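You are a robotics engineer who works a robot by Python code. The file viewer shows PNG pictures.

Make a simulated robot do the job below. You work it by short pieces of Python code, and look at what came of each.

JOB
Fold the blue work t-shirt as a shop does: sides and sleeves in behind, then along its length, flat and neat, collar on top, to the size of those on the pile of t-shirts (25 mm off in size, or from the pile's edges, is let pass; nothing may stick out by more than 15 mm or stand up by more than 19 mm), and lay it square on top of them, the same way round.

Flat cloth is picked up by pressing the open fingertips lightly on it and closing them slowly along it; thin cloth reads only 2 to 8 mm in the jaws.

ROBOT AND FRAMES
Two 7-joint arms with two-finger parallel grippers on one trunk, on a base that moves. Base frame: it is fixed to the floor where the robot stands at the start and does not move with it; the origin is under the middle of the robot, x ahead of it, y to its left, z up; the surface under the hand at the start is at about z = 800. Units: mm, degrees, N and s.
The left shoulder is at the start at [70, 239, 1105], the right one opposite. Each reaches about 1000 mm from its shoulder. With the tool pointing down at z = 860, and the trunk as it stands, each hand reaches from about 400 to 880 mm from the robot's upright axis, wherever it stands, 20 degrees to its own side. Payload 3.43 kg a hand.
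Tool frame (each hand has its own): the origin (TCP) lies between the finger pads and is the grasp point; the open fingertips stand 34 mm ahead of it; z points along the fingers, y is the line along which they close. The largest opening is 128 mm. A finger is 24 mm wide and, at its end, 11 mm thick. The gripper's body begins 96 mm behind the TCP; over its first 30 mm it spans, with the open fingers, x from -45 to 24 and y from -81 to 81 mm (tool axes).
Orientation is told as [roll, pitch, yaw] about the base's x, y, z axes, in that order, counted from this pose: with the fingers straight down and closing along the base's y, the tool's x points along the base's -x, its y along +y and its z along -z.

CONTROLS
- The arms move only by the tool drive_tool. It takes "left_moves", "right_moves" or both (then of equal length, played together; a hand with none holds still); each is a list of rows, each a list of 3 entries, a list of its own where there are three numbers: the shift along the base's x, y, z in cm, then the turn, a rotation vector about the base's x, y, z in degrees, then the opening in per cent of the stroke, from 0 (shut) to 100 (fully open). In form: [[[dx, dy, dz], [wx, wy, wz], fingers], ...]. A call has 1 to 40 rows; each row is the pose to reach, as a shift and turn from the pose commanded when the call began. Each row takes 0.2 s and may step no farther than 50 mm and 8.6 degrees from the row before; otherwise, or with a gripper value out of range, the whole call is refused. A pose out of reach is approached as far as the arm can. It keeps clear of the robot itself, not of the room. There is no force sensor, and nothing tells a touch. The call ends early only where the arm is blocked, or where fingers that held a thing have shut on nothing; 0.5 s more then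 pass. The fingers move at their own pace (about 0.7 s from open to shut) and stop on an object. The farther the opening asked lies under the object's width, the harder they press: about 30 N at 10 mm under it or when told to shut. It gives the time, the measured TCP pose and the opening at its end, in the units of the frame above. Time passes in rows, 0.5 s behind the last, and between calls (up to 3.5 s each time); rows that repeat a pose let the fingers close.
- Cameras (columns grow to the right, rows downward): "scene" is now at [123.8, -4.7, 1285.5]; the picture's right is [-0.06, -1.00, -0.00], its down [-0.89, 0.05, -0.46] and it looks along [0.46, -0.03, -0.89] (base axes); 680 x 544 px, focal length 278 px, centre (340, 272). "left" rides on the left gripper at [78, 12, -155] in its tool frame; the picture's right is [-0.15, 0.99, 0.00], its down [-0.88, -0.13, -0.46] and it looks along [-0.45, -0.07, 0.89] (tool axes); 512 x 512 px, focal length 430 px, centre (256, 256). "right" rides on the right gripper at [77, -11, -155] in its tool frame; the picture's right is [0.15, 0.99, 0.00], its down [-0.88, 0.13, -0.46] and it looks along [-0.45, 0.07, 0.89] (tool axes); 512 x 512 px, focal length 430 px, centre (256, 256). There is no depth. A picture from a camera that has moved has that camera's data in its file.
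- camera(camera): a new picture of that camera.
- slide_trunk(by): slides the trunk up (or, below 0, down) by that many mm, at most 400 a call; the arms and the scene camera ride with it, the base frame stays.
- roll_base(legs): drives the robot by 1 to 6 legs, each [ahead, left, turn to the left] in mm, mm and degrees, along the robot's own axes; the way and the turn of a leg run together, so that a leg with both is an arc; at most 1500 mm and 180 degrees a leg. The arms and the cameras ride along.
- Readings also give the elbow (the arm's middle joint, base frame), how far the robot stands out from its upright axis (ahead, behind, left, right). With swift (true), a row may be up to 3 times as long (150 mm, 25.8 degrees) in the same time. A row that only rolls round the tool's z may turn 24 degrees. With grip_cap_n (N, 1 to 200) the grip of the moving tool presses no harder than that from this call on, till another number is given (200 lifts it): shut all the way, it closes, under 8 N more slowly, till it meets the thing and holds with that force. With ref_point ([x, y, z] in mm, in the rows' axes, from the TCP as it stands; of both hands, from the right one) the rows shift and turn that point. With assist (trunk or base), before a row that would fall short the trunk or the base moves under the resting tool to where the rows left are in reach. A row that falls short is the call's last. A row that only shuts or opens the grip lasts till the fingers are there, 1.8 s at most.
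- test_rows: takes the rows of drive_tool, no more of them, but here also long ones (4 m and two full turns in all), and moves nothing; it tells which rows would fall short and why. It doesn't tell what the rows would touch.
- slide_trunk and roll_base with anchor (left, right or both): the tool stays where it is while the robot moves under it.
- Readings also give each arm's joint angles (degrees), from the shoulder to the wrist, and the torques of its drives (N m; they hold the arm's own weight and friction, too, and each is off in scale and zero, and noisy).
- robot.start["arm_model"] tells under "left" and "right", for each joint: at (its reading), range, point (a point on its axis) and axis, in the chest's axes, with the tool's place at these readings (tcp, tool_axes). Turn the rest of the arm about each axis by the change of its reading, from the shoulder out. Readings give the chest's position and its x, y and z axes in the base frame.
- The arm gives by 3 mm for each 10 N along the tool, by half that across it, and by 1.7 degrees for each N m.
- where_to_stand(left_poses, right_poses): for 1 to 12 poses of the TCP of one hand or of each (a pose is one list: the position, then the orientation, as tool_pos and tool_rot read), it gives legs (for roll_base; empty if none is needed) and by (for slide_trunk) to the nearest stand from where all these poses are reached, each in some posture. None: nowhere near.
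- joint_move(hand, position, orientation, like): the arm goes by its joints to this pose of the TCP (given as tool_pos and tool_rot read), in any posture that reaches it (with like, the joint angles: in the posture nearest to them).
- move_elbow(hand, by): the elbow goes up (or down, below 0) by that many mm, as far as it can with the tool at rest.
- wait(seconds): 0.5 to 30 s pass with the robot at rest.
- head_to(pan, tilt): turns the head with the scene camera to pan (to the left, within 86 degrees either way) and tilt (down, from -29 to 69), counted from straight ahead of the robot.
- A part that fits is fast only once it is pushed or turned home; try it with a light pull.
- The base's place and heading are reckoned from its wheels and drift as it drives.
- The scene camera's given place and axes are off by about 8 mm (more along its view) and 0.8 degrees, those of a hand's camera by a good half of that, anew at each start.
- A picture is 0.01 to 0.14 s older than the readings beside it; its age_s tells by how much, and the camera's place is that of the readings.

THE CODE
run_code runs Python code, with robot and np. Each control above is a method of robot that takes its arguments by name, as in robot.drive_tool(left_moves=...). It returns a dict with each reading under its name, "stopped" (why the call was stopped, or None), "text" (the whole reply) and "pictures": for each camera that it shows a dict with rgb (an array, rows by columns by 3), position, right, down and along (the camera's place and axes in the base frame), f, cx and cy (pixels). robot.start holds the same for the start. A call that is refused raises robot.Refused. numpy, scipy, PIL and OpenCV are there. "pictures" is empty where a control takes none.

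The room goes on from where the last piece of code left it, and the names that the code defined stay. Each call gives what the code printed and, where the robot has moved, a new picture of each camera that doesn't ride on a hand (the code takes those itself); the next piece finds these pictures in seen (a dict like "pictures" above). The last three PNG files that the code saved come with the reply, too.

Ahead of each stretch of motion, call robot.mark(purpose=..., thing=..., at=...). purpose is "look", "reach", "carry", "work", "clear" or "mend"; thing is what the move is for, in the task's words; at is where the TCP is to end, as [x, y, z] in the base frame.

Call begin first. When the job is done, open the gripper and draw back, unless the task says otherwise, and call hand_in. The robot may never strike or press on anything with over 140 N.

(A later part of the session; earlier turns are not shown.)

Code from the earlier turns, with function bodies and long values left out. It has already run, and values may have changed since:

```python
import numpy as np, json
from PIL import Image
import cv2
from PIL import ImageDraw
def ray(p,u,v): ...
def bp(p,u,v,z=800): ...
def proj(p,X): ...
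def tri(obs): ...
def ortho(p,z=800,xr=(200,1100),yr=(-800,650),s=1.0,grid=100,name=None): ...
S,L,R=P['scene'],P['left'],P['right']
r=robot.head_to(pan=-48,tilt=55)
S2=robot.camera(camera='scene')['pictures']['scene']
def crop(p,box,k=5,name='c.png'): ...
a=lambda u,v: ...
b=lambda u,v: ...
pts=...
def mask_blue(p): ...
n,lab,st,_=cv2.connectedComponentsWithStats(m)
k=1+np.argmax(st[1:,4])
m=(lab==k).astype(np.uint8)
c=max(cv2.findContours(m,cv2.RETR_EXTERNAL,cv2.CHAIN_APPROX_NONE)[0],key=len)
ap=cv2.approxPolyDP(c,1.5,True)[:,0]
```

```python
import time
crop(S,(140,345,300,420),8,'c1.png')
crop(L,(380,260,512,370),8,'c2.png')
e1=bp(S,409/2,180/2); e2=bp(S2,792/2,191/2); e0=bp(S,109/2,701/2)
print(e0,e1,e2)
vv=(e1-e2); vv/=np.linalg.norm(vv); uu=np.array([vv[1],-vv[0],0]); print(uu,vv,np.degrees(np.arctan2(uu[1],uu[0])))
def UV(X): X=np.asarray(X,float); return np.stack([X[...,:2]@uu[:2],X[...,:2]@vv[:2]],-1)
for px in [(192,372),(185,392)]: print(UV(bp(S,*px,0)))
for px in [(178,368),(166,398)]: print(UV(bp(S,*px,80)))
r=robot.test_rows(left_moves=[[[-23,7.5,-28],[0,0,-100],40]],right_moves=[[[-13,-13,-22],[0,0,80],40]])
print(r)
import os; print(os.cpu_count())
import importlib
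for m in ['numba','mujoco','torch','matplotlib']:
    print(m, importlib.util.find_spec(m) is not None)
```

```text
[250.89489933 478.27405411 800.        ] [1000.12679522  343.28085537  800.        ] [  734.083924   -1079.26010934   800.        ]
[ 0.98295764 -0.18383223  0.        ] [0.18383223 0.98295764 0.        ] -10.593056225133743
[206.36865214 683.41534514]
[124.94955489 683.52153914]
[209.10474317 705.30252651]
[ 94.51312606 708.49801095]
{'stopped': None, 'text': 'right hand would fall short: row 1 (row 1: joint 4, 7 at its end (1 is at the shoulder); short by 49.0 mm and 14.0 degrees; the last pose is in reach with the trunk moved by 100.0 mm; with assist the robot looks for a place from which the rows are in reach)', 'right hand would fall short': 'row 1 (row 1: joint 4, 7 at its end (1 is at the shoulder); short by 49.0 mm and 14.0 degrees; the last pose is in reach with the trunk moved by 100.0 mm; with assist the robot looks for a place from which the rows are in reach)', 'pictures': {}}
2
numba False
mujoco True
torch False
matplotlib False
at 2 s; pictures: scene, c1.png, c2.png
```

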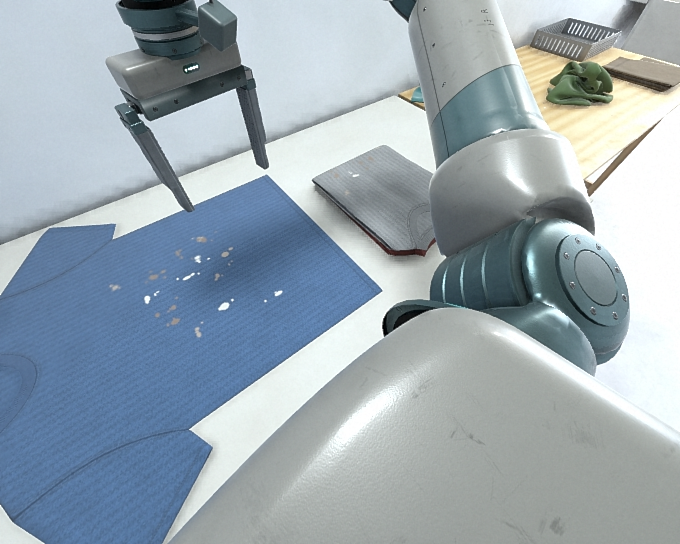

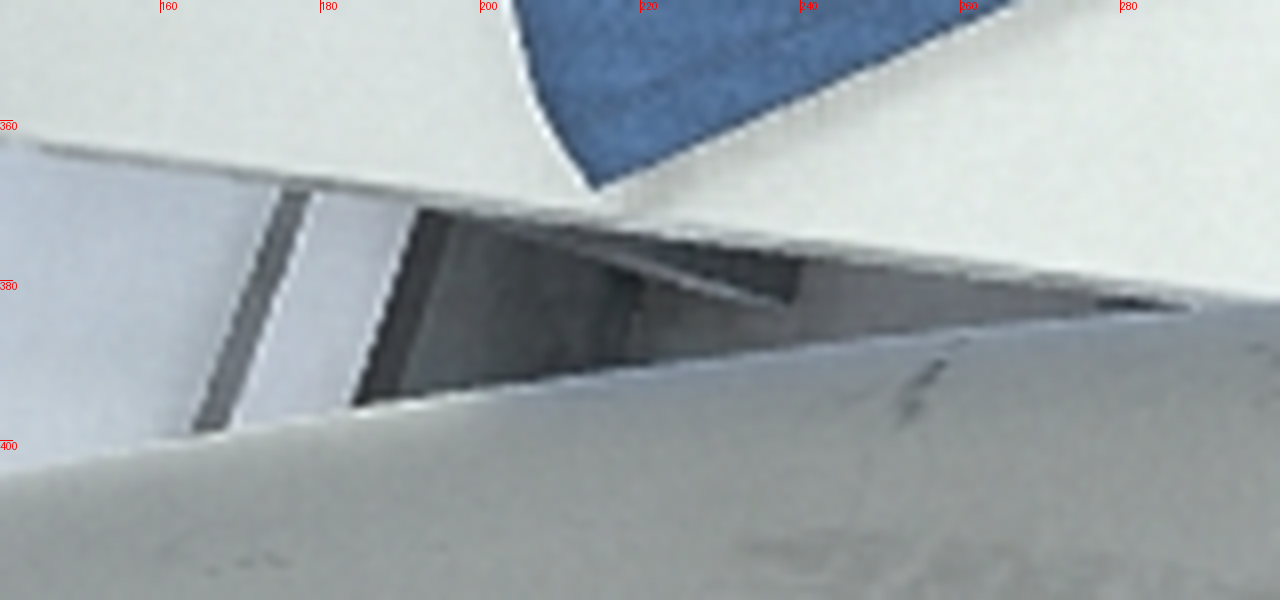

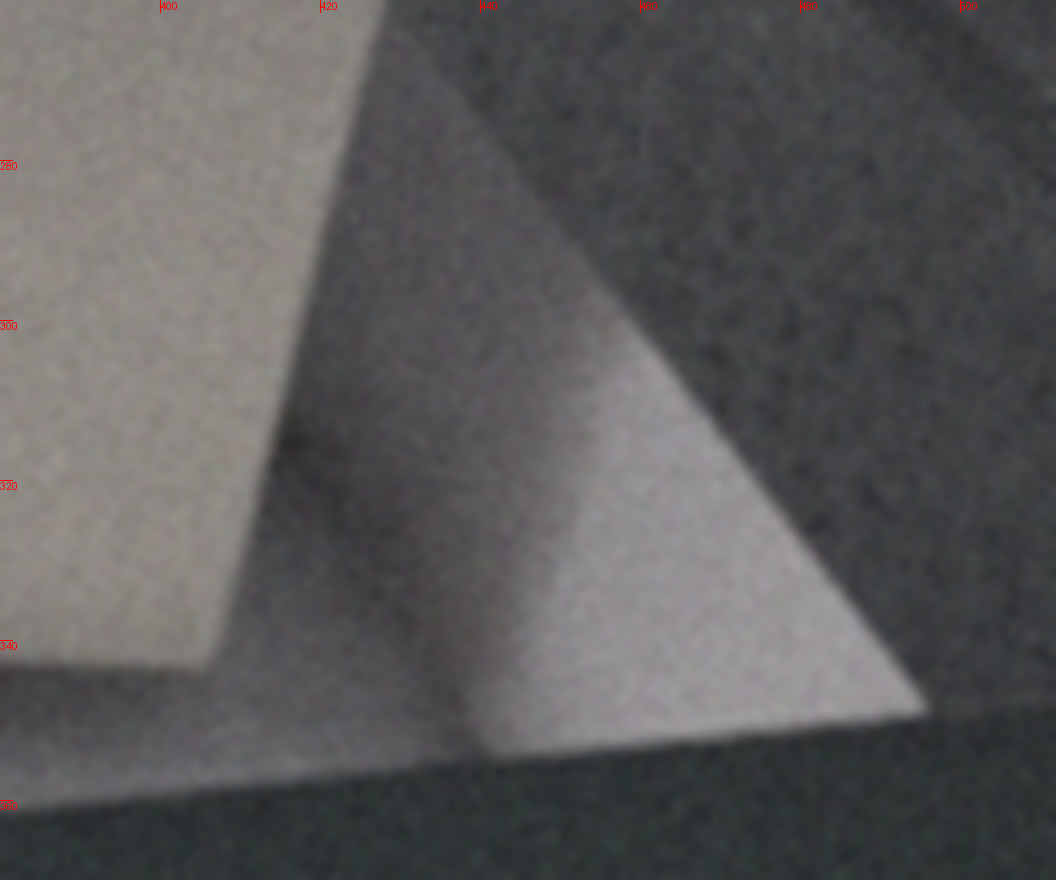

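```python
from scipy.spatial.transform import Rotation as Rot
from scipy.optimize import least_squares
AM=robot.start['arm_model']
R0=np.diag([-1.,1,-1])
def rpy2R(r): return Rot.from_euler('xyz',r,degrees=True).as_matrix()@R0
def R2rpy(Rm): return Rot.from_matrix(Rm@R0.T).as_euler('xyz',degrees=True)
def rod(a,t):
    K=np.array([[0,-a[2],a[1]],[a[2],0,-a[0]],[-a[1],a[0],0]]); return np.eye(3)+np.sin(t)*K+(1-np.cos(t))*K@K
class Arm:
    def __init__(s,m):
        s.q0=np.array(m['at']); s.rng=np.array(m['range']); s.p=np.array(m['point']); s.a=np.array(m['axis']); s.a/=np.linalg.norm(s.a,axis=1)[:,None]
        s.t=np.array(m['tcp']); s.R=Rot.from_matrix(np.array(m['tool_axes']).T).as_matrix()
    def fk(s,q):
        Rm=np.eye(3); t=np.zeros(3); Ps=[];As=[]
        for i in range(7):
            Ps.append(Rm@s.p[i]+t); As.append(Rm@s.a[i])
            Ri=rod(s.a[i],np.radians(q[i]-s.q0[i])); t=t+Rm@(s.p[i]-Ri@s.p[i]); Rm=Rm@Ri
        return Rm@s.t+t,Rm@s.R,np.array(Ps),np.array(As)
    def jac(s,q):
        p,Rm,Ps,As=s.fk(q); return p,Rm,np.vstack([np.cross(As,p-Ps).T,As.T*200]),Ps
    def ik(s,p,Rm,q,it=60,k=0.3):
        q=np.array(q,float); mid=s.rng.mean(1); half=(s.rng[:,1]-s.rng[:,0])/2
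        for i in range(it):
            pp,RR,J,Ps=s.jac(q)
            e=np.r_[p-pp,Rot.from_matrix(Rm@RR.T).as_rotvec()*200]
            Ji=J.T@np.linalg.inv(J@J.T+100*np.eye(6))
            x=(q-mid)/half; g=-(x**7)*k*(i<it-8)
            dq=Ji@e+(np.eye(7)-Ji@J)@g*0.3
            m=np.abs(dq).max(); 
            if m>0.3: dq*=0.3/m
            q=np.clip(q+np.degrees(dq),s.rng[:,0],s.rng[:,1])
        return q,np.linalg.norm(e),Ps[3]
ARM={h:Arm(AM[h]) for h in('left','right')}
TH=np.degrees(np.arctan2(uu[1],uu[0]))
def W(u,v,z): return uu*u+vv*v+np.array([0,0,z])
def toolR(yaw,tv=0,tu=0):
    # yaw relative to the table; tv>0: fingers lean to +u ; tu>0: fingers lean to +v
    return rod(uu,np.radians(tu))@rod(vv,-np.radians(tv))@rpy2R([0,0,TH+yaw])
def chk(hand,poses,base=(0,0,0),zc=1104.4,q=None,show=True):
    A=ARM[hand]; q=A.q0 if q is None else q
    Rb=rod([0,0,1],np.radians(base[2])); c=np.array([base[0],base[1],zc])+Rb@np.array([4.7,0,0]); out=[]
    p0,Rq,_,_=A.fk(q)
    for p,Rm in poses:
        pl=Rb.T@(p-c); Rl=Rb.T@Rm; rv=Rot.from_matrix(Rl@Rq.T).as_rotvec()
        for f in np.linspace(0,1,6)[1:]:
            q,e,el=A.ik(p0+(pl-p0)*f,Rot.from_rotvec(rv*f).as_matrix()@Rq,q,it=20 if f<1 else 40)
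        p0,Rq=pl,Rl
        mg=np.minimum(q-A.rng[:,0],A.rng[:,1]-q); E=Rb@el+c
        out.append((e,mg.min()))
        if show: print(hand,np.r_[UV(p),p[2]].round(),'q',q.round(),'err %.1f margin %.0f j%d'%(e,mg.min(),mg.argmin()+1),'elbow',np.r_[UV(E),E[2]].round())
    return out
for zc in (1104,1300,1400):
  for hand,v,yaws in(('left',343,(-90,90)),('right',-267,(90,-90))):
    for yaw in yaws:
        print('zc',zc,'yaw',yaw)
        chk(hand,[(W(402,v,834),toolR(yaw)),(W(440,v,1394),toolR(yaw,20)),(W(760,v,1106),toolR(yaw)),(W(488,v,850),toolR(yaw,45))],zc=zc)
```

```text
zc 1104 yaw -90
left [402. 343. 834.] q [  95.   56. -103.  130.   87.  -81.  -26.] err 0.0 margin 14 j4 elbow [ 227.  627. 1122.]
left [ 440.  343. 1394.] q [ 151.   39.  -98.   83.  123. -108.  -51.] err 0.0 margin 7 j6 elbow [ 154.  519. 1412.]
left [ 760.  343. 1106.] q [ 109.    5. -100.   19.  104. -105.  -86.] err 10.5 margin 10 j6 elbow [ 434.  275. 1232.]
left [488. 343. 850.] q [  82.   62. -100.  142.   30.  -71.   -8.] err 0.0 margin 2 j4 elbow [ 182.  647. 1069.]
zc 1104 yaw 90
left [402. 343. 834.] q [  98.   55. -107.  130.   87.  -79.  154.] err 0.0 margin 14 j4 elbow [ 228.  626. 1133.]
left [ 440.  343. 1394.] q [ 152.   38. -101.   83.  124. -107.  128.] err 0.0 margin 8 j6 elbow [ 149.  517. 1416.]
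left [ 760.  343. 1106.] q [ 109.    5. -101.   19.  105. -105.   94.] err 10.4 margin 10 j6 elbow [ 434.  275. 1231.]
left [488. 343. 850.] q [ 59.  61. -72. 142.  32. -78. 160.] err 0.0 margin 2 j4 elbow [162. 641. 994.]
zc 1104 yaw 90
right [ 402. -267.  834.] q [ 100.   75. -110.  144.  -97.   82. -172.] err 65.3 margin 0 j4 elbow [ 328. -594. 1119.]
right [ 440. -267. 1394.] q [ 143.   47.  -71.   90.  -57.  115. -172.] err 144.2 margin 0 j6 elbow [ 344. -475. 1364.]
right [ 760. -267. 1106.] q [ 106.   41.  -80.   62.  -88.  113. -172.] err 224.3 margin 0 j7 elbow [ 485. -411. 1207.]
right [ 488. -267.  850.] q [  97.   78. -124.  144. -160.   85. -170.] err 126.8 margin 0 j4 elbow [ 305. -606. 1101.]
zc 1104 yaw -90
right [ 402. -267.  834.] q [  94.   75. -104.  144.  -97.   84.   -7.] err 20.1 margin 0 j4 elbow [ 326. -595. 1109.]
right [ 440. -267. 1394.] q [ 166.   49. -107.   95.  -53.  115.  -32.] err 3.9 margin 0 j6 elbow [ 247. -503. 1401.]
right [ 760. -267. 1106.] q [ 121.   39. -113.   62.  -68.   99.  -59.] err 0.0 margin 16 j6 elbow [ 460. -408. 1276.]
right [ 488. -267.  850.] q [  80.   79. -106.  144. -159.   86.    7.] err 125.5 margin 0 j4 elbow [ 295. -610. 1078.]
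zc 1300 yaw -90
left [402. 343. 834.] q [  71.   51. -105.  119.   64.  -70.  -27.] err 0.0 margin 25 j4 elbow [ 235.  608. 1197.]
left [ 440.  343. 1394.] q [132.  52. -90. 116. 112. -97. -34.] err 0.0 margin 18 j6 elbow [ 176.  600. 1495.]
left [ 760.  343. 1106.] q [ 96.  14. -99.  40.  99. -90. -75.] err 0.0 margin 25 j6 elbow [ 426.  397. 1339.]
left [488. 343. 850.] q [ 53.  56. -98. 125.   2. -61.  -4.] err 0.0 margin 19 j4 elbow [ 169.  619. 1139.]
zc 1300 yaw 90
left [402. 343. 834.] q [ 65.  52. -98. 119.  63. -74. 151.] err 0.0 margin 21 j7 elbow [ 222.  609. 1176.]
left [ 440.  343. 1394.] q [134.  52. -92. 116. 112. -95. 145.] err 0.0 margin 20 j6 elbow [ 171.  599. 1501.]
left [ 760.  343. 1106.] q [  96.   14. -100.   40.  100.  -89.  105.] err 0.0 margin 26 j6 elbow [ 426.  397. 1341.]
left [488. 343. 850.] q [ 22.  52. -57. 125.   8. -63. 150.] err 0.0 margin 19 j4 elbow [  89.  587. 1044.]
zc 1300 yaw 90
right [ 402. -267.  834.] q [  91.   60. -142.  133. -130.   55. -172.] err 3.7 margin 0 j7 elbow [ 409. -532. 1279.]
right [ 440. -267. 1394.] q [ 115.   61.  -55.  127.  -61.  115. -172.] err 60.0 margin 0 j6 elbow [ 377. -539. 1419.]
right [ 760. -267. 1106.] q [  91.   47.  -86.   75.  -90.   95. -172.] err 207.7 margin 0 j7 elbow [ 477. -450. 1312.]
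right [ 488. -267.  850.] q [  59.   66. -119.  141. -164.   82. -158.] err 140.3 margin 0 j5 elbow [ 346. -563. 1184.]
zc 1300 yaw -90
right [ 402. -267.  834.] q [  60.   68. -103.  133. -127.   70.   -6.] err 0.0 margin 11 j4 elbow [ 342. -572. 1202.]
right [ 440. -267. 1394.] q [142.  65. -89. 128. -61. 108. -13.] err 0.0 margin 7 j6 elbow [ 308. -567. 1468.]
right [ 760. -267. 1106.] q [ 101.   46. -104.   75.  -81.   87.  -52.] err 0.0 margin 28 j6 elbow [ 474. -447. 1356.]
right [ 488. -267.  850.] q [  38.   68.  -93.  140. -164.   80.   12.] err 135.6 margin 0 j5 elbow [ 298. -580. 1151.]
zc 1400 yaw -90
left [402. 343. 834.] q [  61.   47. -106.  107.   56.  -63.  -29.] err 0.0 margin 37 j4 elbow [ 237.  585. 1239.]
left [ 440.  343. 1394.] q [119.  56. -87. 127. 102. -92. -29.] err 0.0 margin 17 j4 elbow [ 189.  623. 1533.]
left [ 760.  343. 1106.] q [ 87.  14. -96.  39.  93. -84. -75.] err 0.0 margin 31 j6 elbow [ 428.  395. 1376.]
left [488. 343. 850.] q [ 40.  51. -93. 111.  -8. -53.  -2.] err 0.0 margin 33 j4 elbow [ 155.  591. 1176.]
zc 1400 yaw 90
left [402. 343. 834.] q [ 53.  48. -95. 108.  55. -68. 147.] err 0.0 margin 25 j7 elbow [ 213.  585. 1212.]
left [ 440.  343. 1394.] q [117.  56. -84. 127. 102. -94. 152.] err 0.0 margin 17 j4 elbow [ 193.  623. 1526.]
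left [ 760.  343. 1106.] q [ 87.  14. -96.  39.  93. -84. 105.] err 0.0 margin 31 j6 elbow [ 428.  396. 1376.]
left [488. 343. 850.] q [ 10.  44. -49. 111.   1. -51. 144.] err 0.0 margin 28 j7 elbow [  52.  537. 1084.]
zc 1400 yaw 90
right [ 402. -267.  834.] q [  74.   55. -135.  121. -138.   50. -171.] err 0.0 margin 1 j7 elbow [ 417. -510. 1305.]
right [ 440. -267. 1394.] q [ 104.   68.  -56.  141.  -69.  113. -172.] err 43.5 margin 0 j7 elbow [ 356. -570. 1466.]
right [ 760. -267. 1106.] q [  87.   47.  -94.   75.  -90.   83. -172.] err 207.9 margin 0 j7 elbow [ 477. -449. 1382.]
right [ 488. -267.  850.] q [  63.   52. -138.  128. -164.   82. -139.] err 172.8 margin 0 j5 elbow [ 405. -501. 1254.]
zc 1400 yaw -90
right [ 402. -267.  834.] q [  48.   62. -101.  121. -135.   63.   -7.] err 0.0 margin 23 j4 elbow [ 343. -550. 1246.]
right [ 440. -267. 1394.] q [124.  71. -80. 141. -70. 104.  -8.] err 0.0 margin 3 j4 elbow [ 322. -583. 1502.]
right [ 760. -267. 1106.] q [ 89.  47. -99.  74. -88.  81. -52.] err 0.0 margin 34 j6 elbow [ 479. -447. 1393.]
right [ 488. -267.  850.] q [  33.   62.  -97.  128. -164.   76.   18.] err 176.7 margin 0 j5 elbow [ 301. -555. 1205.]
at 2 s; pictures: none, as the robot has not moved
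```

```python
for bu,bv,zc in ((-110,-30,1300),(-110,-30,1380),(-150,-20,1330)):
  b=W(bu,bv,0); print('---',bu,bv,zc)
  for hand,v in(('left',343),('right',-267)):
        chk(hand,[(W(402,v,834),toolR(-90)),(W(400,v,1394),toolR(-90,10)),(W(660,v,1106),toolR(-90)),(W(400,v,850),toolR(-90,30))],base=(b[0],b[1],TH),zc=zc)
```

```text
--- -110 -30 1300
left [402. 343. 834.] q [  72.   59. -103.  106.   72.  -66.  -38.] err 0.0 margin 38 j4 elbow [ 191.  562. 1217.]
left [ 400.  343. 1394.] q [ 137.   58. -101.  103.  114. -105.  -43.] err 0.0 margin 10 j6 elbow [ 138.  555. 1483.]
left [ 660.  343. 1106.] q [  98.   34. -102.   53.  100.  -88.  -71.] err 0.0 margin 27 j6 elbow [ 331.  421. 1347.]
left [400. 343. 850.] q [ 59.  69. -98. 124.  26. -56. -12.] err 0.0 margin 20 j4 elbow [ 116.  598. 1202.]
right [ 402. -267.  834.] q [  72.   45. -103.  110. -112.   71.  -20.] err 0.0 margin 34 j4 elbow [ 265. -551. 1192.]
right [ 400. -267. 1394.] q [135.  45. -98. 107. -61.  99. -28.] err 0.0 margin 16 j6 elbow [ 194. -546. 1530.]
right [ 660. -267. 1106.] q [  99.   25. -104.   58.  -77.   86.  -58.] err 0.0 margin 29 j6 elbow [ 358. -419. 1359.]
right [ 400. -267.  850.] q [  63.   51. -103.  127. -157.   74.    2.] err 0.0 margin 7 j5 elbow [ 218. -582. 1160.]
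--- -110 -30 1380
left [402. 343. 834.] q [  64.   55. -103.   98.   68.  -59.  -39.] err 0.0 margin 44 j3 elbow [ 200.  543. 1254.]
left [ 400.  343. 1394.] q [ 125.   63.  -95.  112.  108. -102.  -39.] err 0.0 margin 13 j6 elbow [ 144.  576. 1509.]
left [ 660.  343. 1106.] q [ 90.  34. -99.  54.  95. -83. -71.] err 0.0 margin 32 j6 elbow [ 333.  422. 1378.]
left [400. 343. 850.] q [ 48.  64. -95. 114.  18. -51.  -9.] err 0.0 margin 30 j4 elbow [ 121.  580. 1234.]
right [ 402. -267.  834.] q [  63.   42. -102.  101. -118.   66.  -23.] err 0.0 margin 43 j4 elbow [ 260. -533. 1222.]
right [ 400. -267. 1394.] q [125.  48. -95. 116. -69.  95. -22.] err 0.0 margin 20 j6 elbow [ 215. -565. 1559.]
right [ 660. -267. 1106.] q [  91.   25. -101.   58.  -83.   82.  -57.] err 0.0 margin 33 j6 elbow [ 362. -421. 1386.]
right [ 400. -267.  850.] q [  53.   48. -101.  118. -164.   68.    1.] err 1.5 margin 0 j5 elbow [ 203. -567. 1189.]
--- -150 -20 1330
left [402. 343. 834.] q [  70.   53. -102.   97.   73.  -64.  -42.] err 0.0 margin 45 j3 elbow [ 181.  545. 1227.]
left [ 400.  343. 1394.] q [ 131.   56. -100.  101.  110. -102.  -44.] err 0.0 margin 13 j6 elbow [ 127.  555. 1502.]
left [ 660.  343. 1106.] q [ 93.  24. -99.  35.  98. -88. -80.] err 0.0 margin 27 j6 elbow [ 323.  368. 1348.]
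left [400. 343. 850.] q [ 57.  63. -96. 115.  27. -54. -14.] err 0.0 margin 29 j4 elbow [ 106.  587. 1208.]
right [ 402. -267.  834.] q [  69.   43. -102.  100. -110.   68.  -27.] err 0.0 margin 44 j4 elbow [ 233. -526. 1208.]
right [ 400. -267. 1394.] q [130.  44. -99. 104. -66.  97. -31.] err 0.0 margin 18 j6 elbow [ 174. -536. 1539.]
right [ 660. -267. 1106.] q [  94.   18. -102.   41.  -79.   86.  -68.] err 0.0 margin 29 j6 elbow [ 336. -363. 1358.]
right [ 400. -267.  850.] q [  61.   50. -101.  118. -156.   67.   -2.] err 0.0 margin 8 j5 elbow [ 182. -565. 1180.]
at 2 s; pictures: none, as the robot has not moved
```

```python
robot.mark(purpose="reach",thing="blue work t-shirt",at=[570,50,1340])
r=robot.roll_base(legs=[[-122,-19,-10.8]]); print(r['stopped'],r['robot x, y, heading'])
r=robot.slide_trunk(by=220); print(r['stopped'])
r=robot.head_to(pan=-5,tilt=52); print(r['text'])
ST=r
def snap(c): return robot.camera(camera=c)['pictures'][c]
def orthoT(p,z=800,ur=(130,950),vr=(-800,550),s=1.0,grid=100,name=None,marks=()):
    us=np.arange(ur[1],ur[0],-1/s)-0.5/s; vs=np.arange(vr[1],vr[0],-1/s)-0.5/s
    U,V=np.meshgrid(us,vs,indexing='ij')
    Wd=U[...,None]*uu+V[...,None]*vv+np.array([0,0,z])
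    uv=proj(p,Wd).astype(np.float32); zc=(Wd-p['position'])@p['along']; uv[zc<=0]=-100
    I=Image.fromarray(cv2.remap(p['rgb'],uv[...,0]-0.5,uv[...,1]-0.5,cv2.INTER_CUBIC))
    d=ImageDraw.Draw(I,'RGBA')
    if grid:
        for x in range(int(np.ceil(ur[0]/grid))*grid,ur[1],grid):
            r=(ur[1]-x)*s; d.line([(0,r),(I.size[0],r)],fill=(255,0,0,70)); d.text((2,r+1),str(x),fill=(255,0,0,255))
        for y in range(int(np.ceil(vr[0]/grid))*grid,vr[1],grid):
            c=(vr[1]-y)*s; d.line([(c,0),(c,I.size[1])],fill=(255,0,0,70)); d.text((c+2,2),str(y),fill=(255,0,0,255))
    for (mu,mv) in marks:
        c=(vr[1]-mv)*s; r=(ur[1]-mu)*s; d.ellipse([c-3,r-3,c+3,r+3],outline=(255,255,0,255))
    if name: I.save(name)
    return I
def big(p,name,k=2): Image.fromarray(p['rgb']).resize((p['rgb'].shape[1]*k,p['rgb'].shape[0]*k),Image.LANCZOS).save(name)
S3,L3,R3=snap('scene'),snap('left'),snap('right')
orthoT(S3,name='o.png'); big(L3,'l.png'); big(R3,'r.png')
```

```text
None [-116.4, -5.5, -10.4]
None
t: 8.4
left_tool_pos: [590.0, 53.7, 1339.8]
left_tool_rot: [0.0, 0.1, -10.6]
left_grip_width: 128.1
left_joint angles: [120.8, 25.5, -106.1, 70.7, 116.6, -97.3, 42.9]
left_joint torques: [30.07, -2.34, 4.0, -4.08, 0.33, -0.54, 0.17]
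left_elbow: [363.0, 305.0, 1521.0]
right_tool_pos: [312.8, -299.1, 1274.4]
right_tool_rot: [-0.2, 0.1, -10.7]
right_grip_width: 128.1
right_joint angles: [114.8, 45.4, -89.7, 119.9, -66.0, 96.8, -103.9]
right_joint torques: [29.39, -4.6, 9.23, -3.98, 0.03, 0.03, -0.08]
right_elbow: [141.0, -587.0, 1460.0]
trunk travel left (down, up): [-805.0, 135.0]
robot x, y, heading: [-116.3, -5.5, -10.4]
stands out: [740.0, 300.0, 480.0, 590.0]
chest position: [-115.4, -8.8, 1323.9]
chest axes: [[0.9829, -0.1838, -0.0043], [0.1838, 0.983, 0.0004], [0.0041, -0.0012, 1.0]]
head pan, tilt: [-5.0, 51.9]
at 8 s; pictures: scene, o.png, l.png, r.png
```

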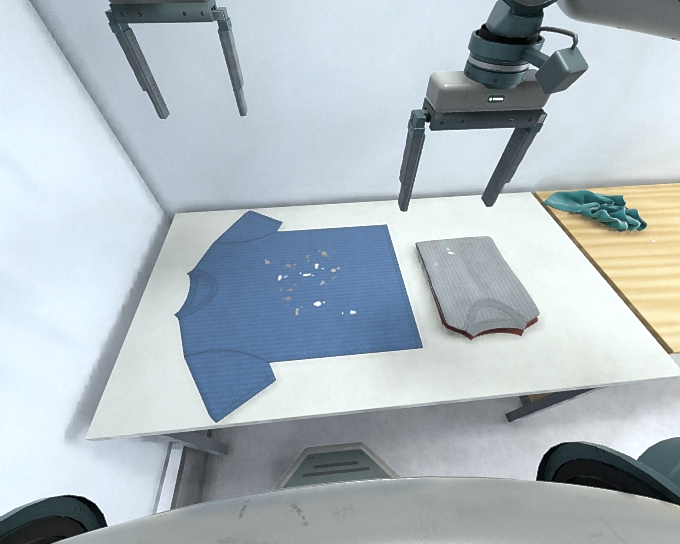

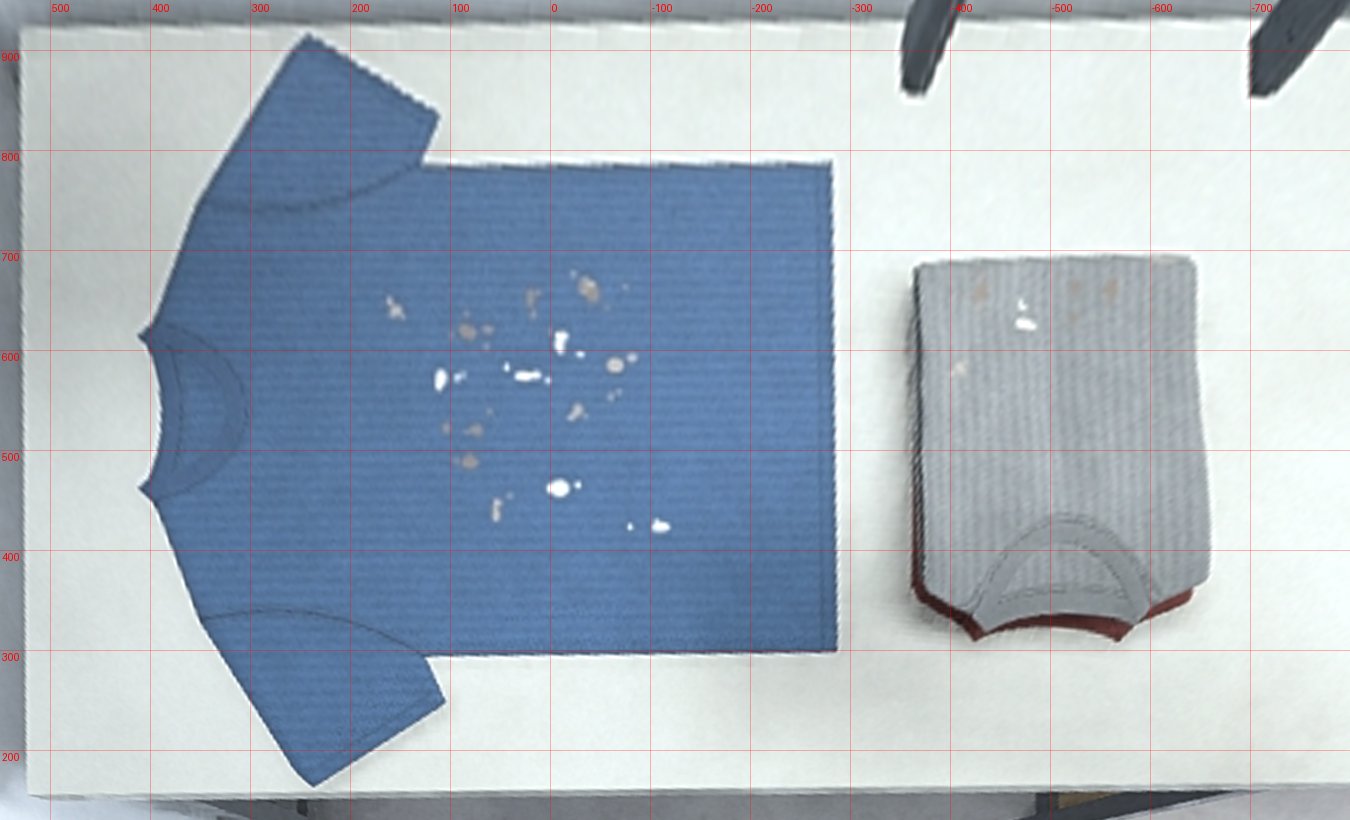

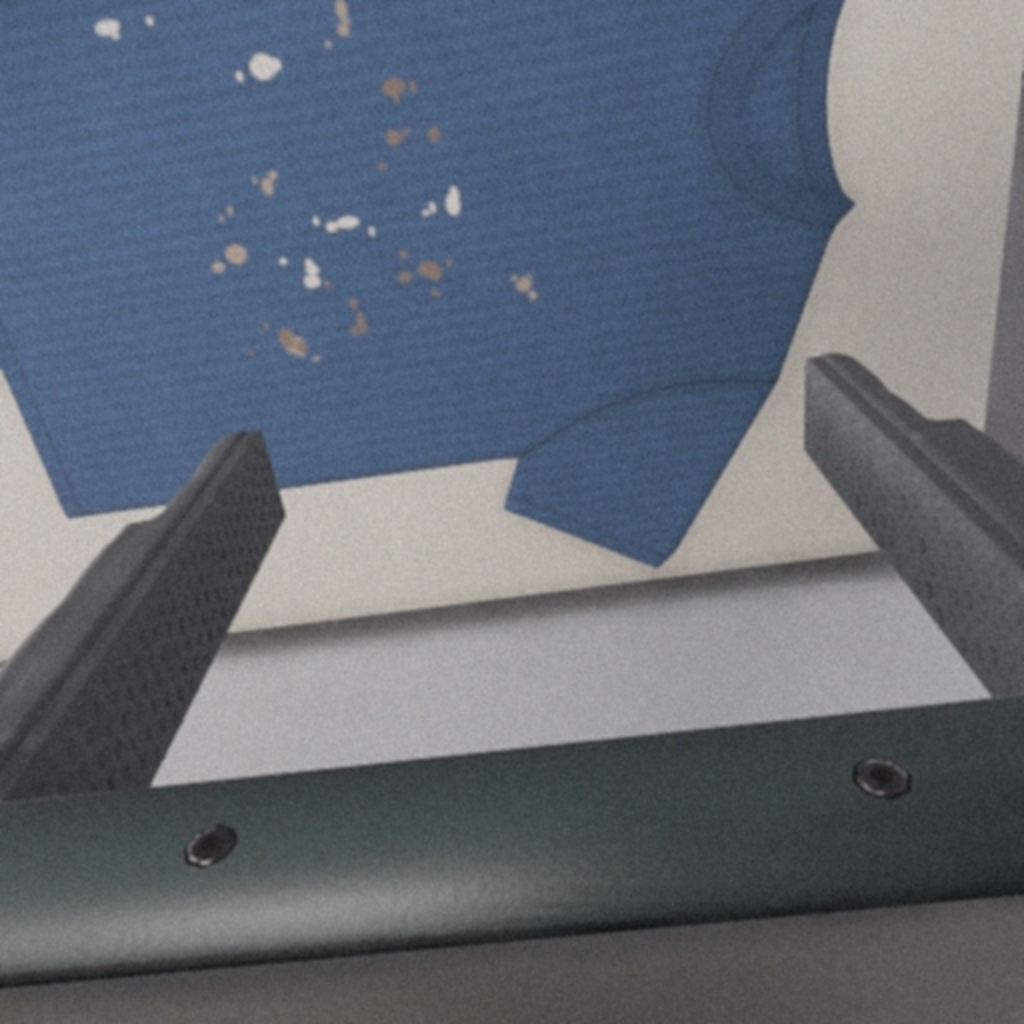

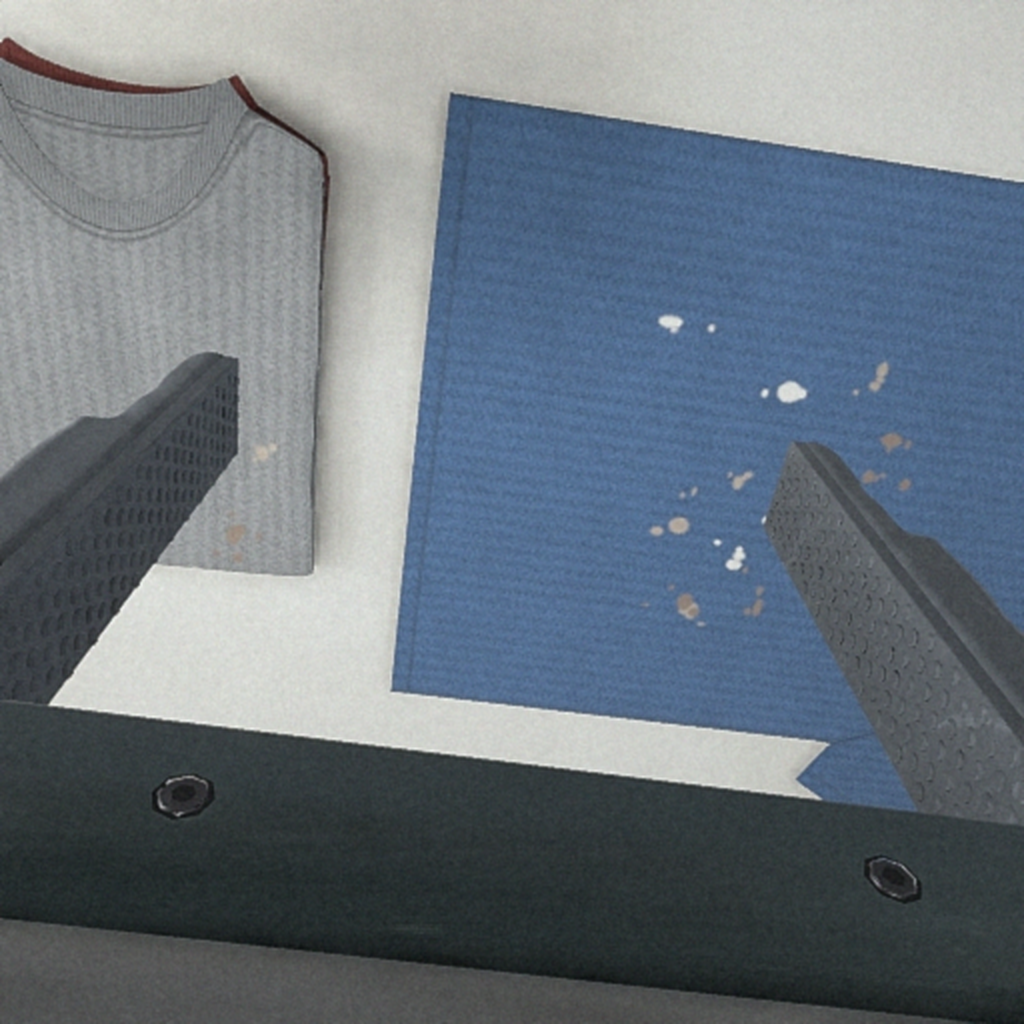

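```python
from scipy.spatial.transform import Slerp
from scipy.interpolate import PchipInterpolator
CMD={}
def sync(r,hands=('left','right')):
    for h in hands:
        g=CMD[h][2] if h in CMD else r[h+'_grip_width']
        CMD[h]=[np.array(r[h+'_tool_pos'],float),rpy2R(r[h+'_tool_rot']),g]
sync(ST)
def torows(h,poses):
    p0,Rr,_=CMD[h]
    return [[list(map(float,(p-p0)/10)),list(map(float,Rot.from_matrix(Rm@Rr.T).as_rotvec(degrees=True))),float(np.clip(g/128*100,0,100))] for p,Rm,g in poses]
def path(h,wps,n,ease=True,ts=None):
    """smooth path from the commanded pose through wps=[(p,R,g)], n rows"""
    al=[CMD[h]]+list(wps); Pp=np.array([w[0] for w in al]); 
    rv=np.array([Rot.from_matrix(w[1]@al[0][1].T).as_rotvec() for w in al]); G=np.array([w[2] for w in al],float)
    if ts is None:
        d=np.maximum(np.maximum(np.linalg.norm(np.diff(Pp,axis=0),axis=1),np.linalg.norm(np.diff(rv,axis=0),axis=1)*330),1e-3); ts=np.r_[0,np.cumsum(d)]/d.sum()
    f=np.arange(1,n+1)/n
    if ease:
        tt=np.linspace(0,1,401); a=min(0.35,3.0/n); vel=np.minimum(1,np.minimum(tt,1-tt)/a+0.1); s=np.cumsum(vel); s=(s-s[0])/(s[-1]-s[0]); f=np.interp(f,tt,s)
    I=PchipInterpolator(ts,np.c_[Pp,rv,G])(f)
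    return [(x[:3],Rot.from_rotvec(x[3:6]).as_matrix()@al[0][1],x[6]) for x in I]
def show(r):
    print('t',r['t'],'stopped',r['stopped'],'stands out',r.get('stands out'),'chest z',r['chest position'][2])
    for h in('left','right'):
        p=np.array(r[h+'_tool_pos']); E=np.array(r[h+'_elbow']); d=p-CMD[h][0]
        print(h,'uvz',np.r_[UV(p),p[2]].round(1),'meas-cmd',np.r_[UV(d),d[2]].round(1),'rot',r[h+'_tool_rot'],'grip',r[h+'_grip_width'],'elbow',np.r_[UV(E),E[2]].round(),'\n   q',r[h+'_joint angles'],'tq',r[h+'_joint torques'])
    for k in r:
        if 'short' in k: print(k,r[k])
def go(left=None,right=None,test=False,quiet=False,**kw):
    global ST
    a={}
    if left is not None: a['left_moves']=torows('left',left)
    if right is not None: a['right_moves']=torows('right',right)
    if test:
        r=robot.test_rows(**a); print(r['text']); return r
    r=robot.drive_tool(**a,**kw); ST=r
    if left is not None: CMD['left']=list(left[-1])
    if right is not None: CMD['right']=list(right[-1])
    if r['stopped'] or any('short' in k for k in r): print('!!!',r['text'])
    if not quiet: show(r)
    return r
pl=path('left',[(W(402,348,945),toolR(-90),56)],17); pr=path('right',[(W(403,-266,945),toolR(-90),56)],17)
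t=go(pl,pr,test=True)
if 'short' not in t['text']:
    robot.mark(purpose="reach",thing="blue work t-shirt, near fold line at shoulder and hem",at=list(W(402,348,834)))
    r=go(pl,pr); print(r['pictures'].keys())
    L4,R4=snap('left'),snap('right'); big(L4,'l.png'); big(R4,'r.png')
```

```text
every row is in reach
!!! t: 11.3
left_tool_pos: [509.0, 186.7, 1094.1]
left_tool_rot: [0.0, 0.1, -66.3]
left_grip_width: 69.7
left_joint angles: [104.6, 51.3, -109.3, 107.0, 96.3, -79.9, -2.1]
left_joint torques: [25.0, -2.01, 6.2, -1.93, 0.18, -0.52, 0.1]
left_elbow: [330.0, 472.0, 1387.9]
right_tool_pos: [334.6, -321.1, 1068.1]
right_tool_rot: [-0.4, 0.1, -66.8]
right_grip_width: 69.7
right_joint angles: [98.5, 47.6, -104.2, 122.5, -89.2, 80.5, -49.6]
right_joint torques: [32.19, -0.8, 10.72, -0.45, 0.06, -0.01, -0.16]
right_elbow: [154.0, -602.0, 1363.0]
left joints allow a turn about the tool's z of: [170.0, -170.0]
right joints allow a turn about the tool's z of: [220.0, -120.0]
trunk travel left (down, up): [-805.0, 135.0]
robot x, y, heading: [-116.3, -5.5, -10.4]
stands out: [650.0, 300.0, 640.0, 610.0]
chest position: [-115.7, -8.3, 1324.2]
chest axes: [[0.983, -0.1838, -0.004], [0.1838, 0.983, 0.0], [0.0039, -0.0008, 1.0]]
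head pan, tilt: [-5.0, 51.9]
stopped in row 13 (left hand): the arm was blocked; the commanded pose is now the measured one
t 11.3 stopped stopped in row 13 (left hand): the arm was blocked; the commanded pose is now the measured one stands out [650.0, 300.0, 640.0, 610.0] chest z 1324.2
left uvz [ 466.   277.1 1094.1] meas-cmd [ 64.  -70.9 149.1] rot [0.0, 0.1, -66.3] grip 69.7 elbow [ 238.  525. 1388.] 
   q [104.6, 51.3, -109.3, 107.0, 96.3, -79.9, -2.1] tq [25.0, -2.01, 6.2, -1.93, 0.18, -0.52, 0.1]
right uvz [ 387.9 -254.1 1068.1] meas-cmd [-15.1  11.9 123.1] rot [-0.4, 0.1, -66.8] grip 69.7 elbow [ 262. -563. 1363.] 
   q [98.5, 47.6, -104.2, 122.5, -89.2, 80.5, -49.6] tq [32.19, -0.8, 10.72, -0.45, 0.06, -0.01, -0.16]
dict_keys([])
at 11 s; pictures: scene, l.png, r.png
```

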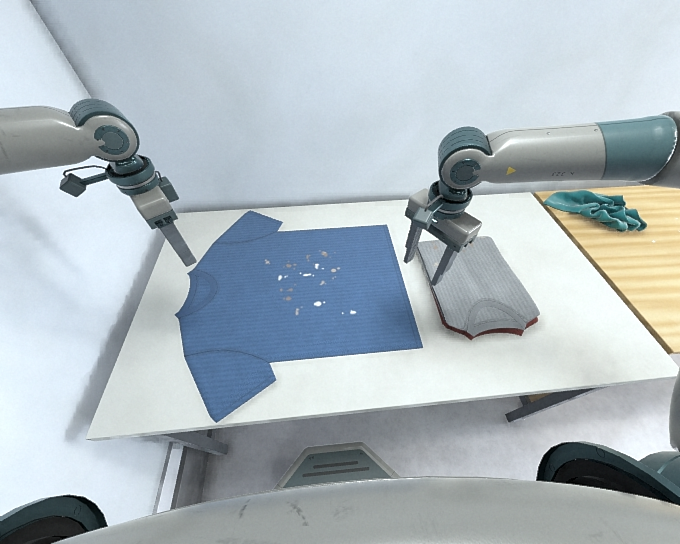

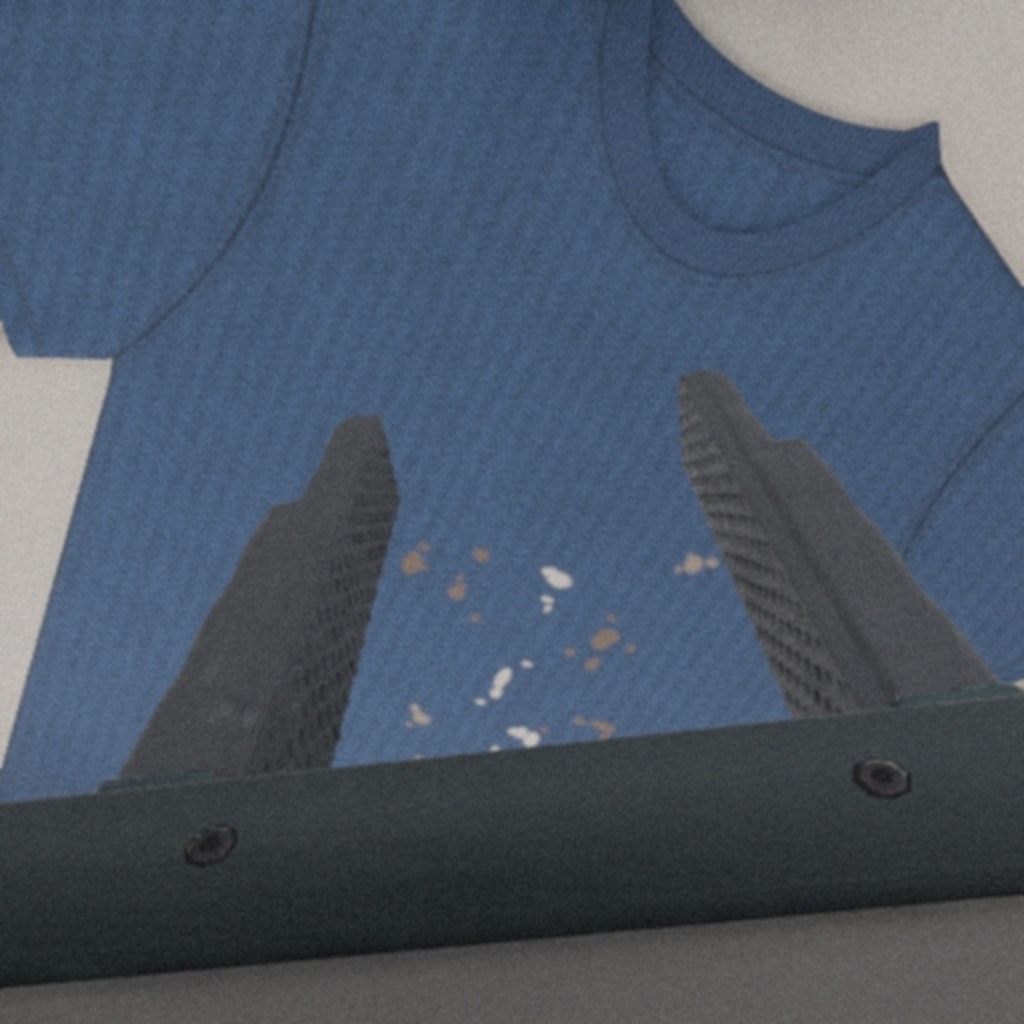

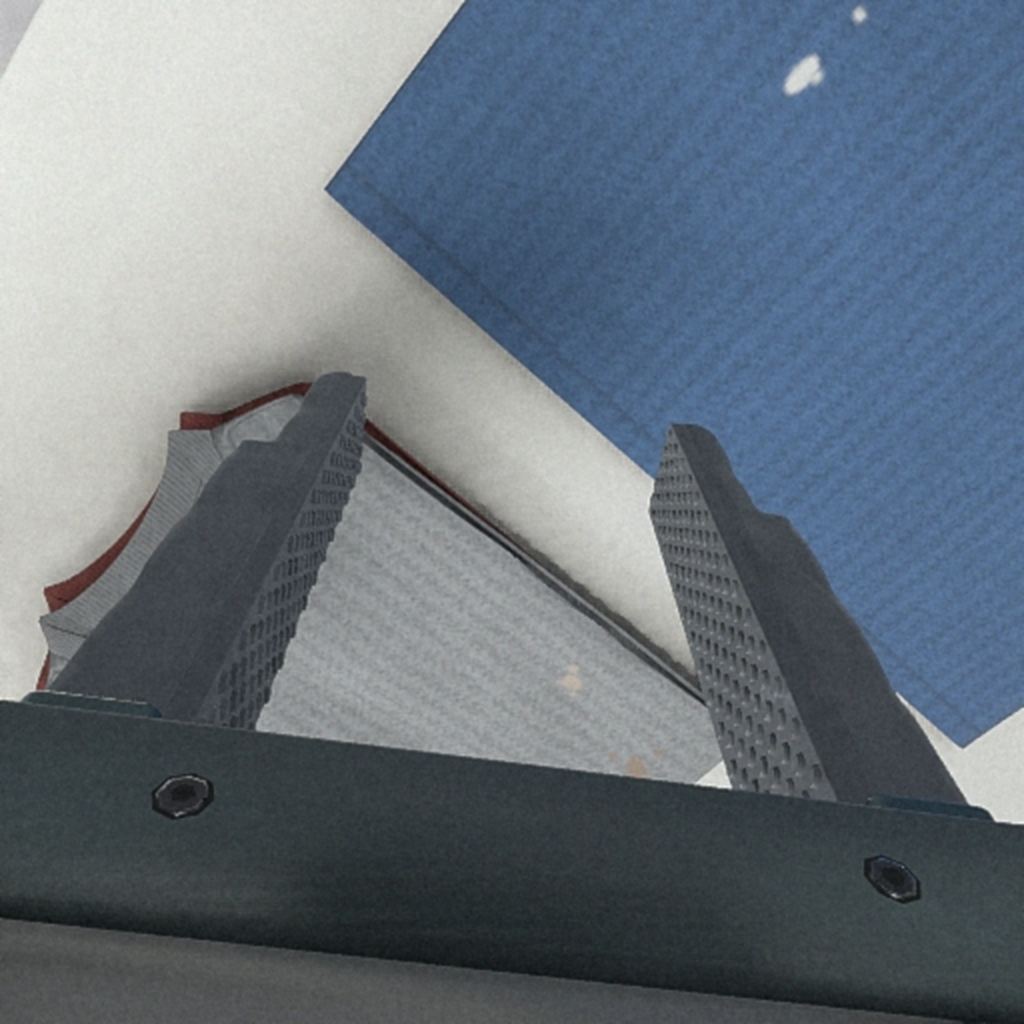

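```python
sync(ST); CMD['left'][2]=CMD['right'][2]=69.7
S4=seen['scene']
crop(S3,(120,420,260,530),8,'c1.png')
crop(S3,(0,0,220,240),5,'c2.png')
crop(S,(120,0,240,120),8,'c3.png')
print({k:v for k,v in S3.items() if k!='rgb'})
```

```text
{'position': array([  13.2,  -40.2, 1519. ]), 'right': array([-0.2692, -0.9631,  0.    ]), 'down': array([-0.7607,  0.2126, -0.6132]), 'along': array([ 0.5906, -0.1651, -0.7899]), 'f': 277.8, 'cx': 340.0, 'cy': 272.0, 'age_s': 0.032}
at 11 s; pictures: c1.png, c2.png, c3.png
```

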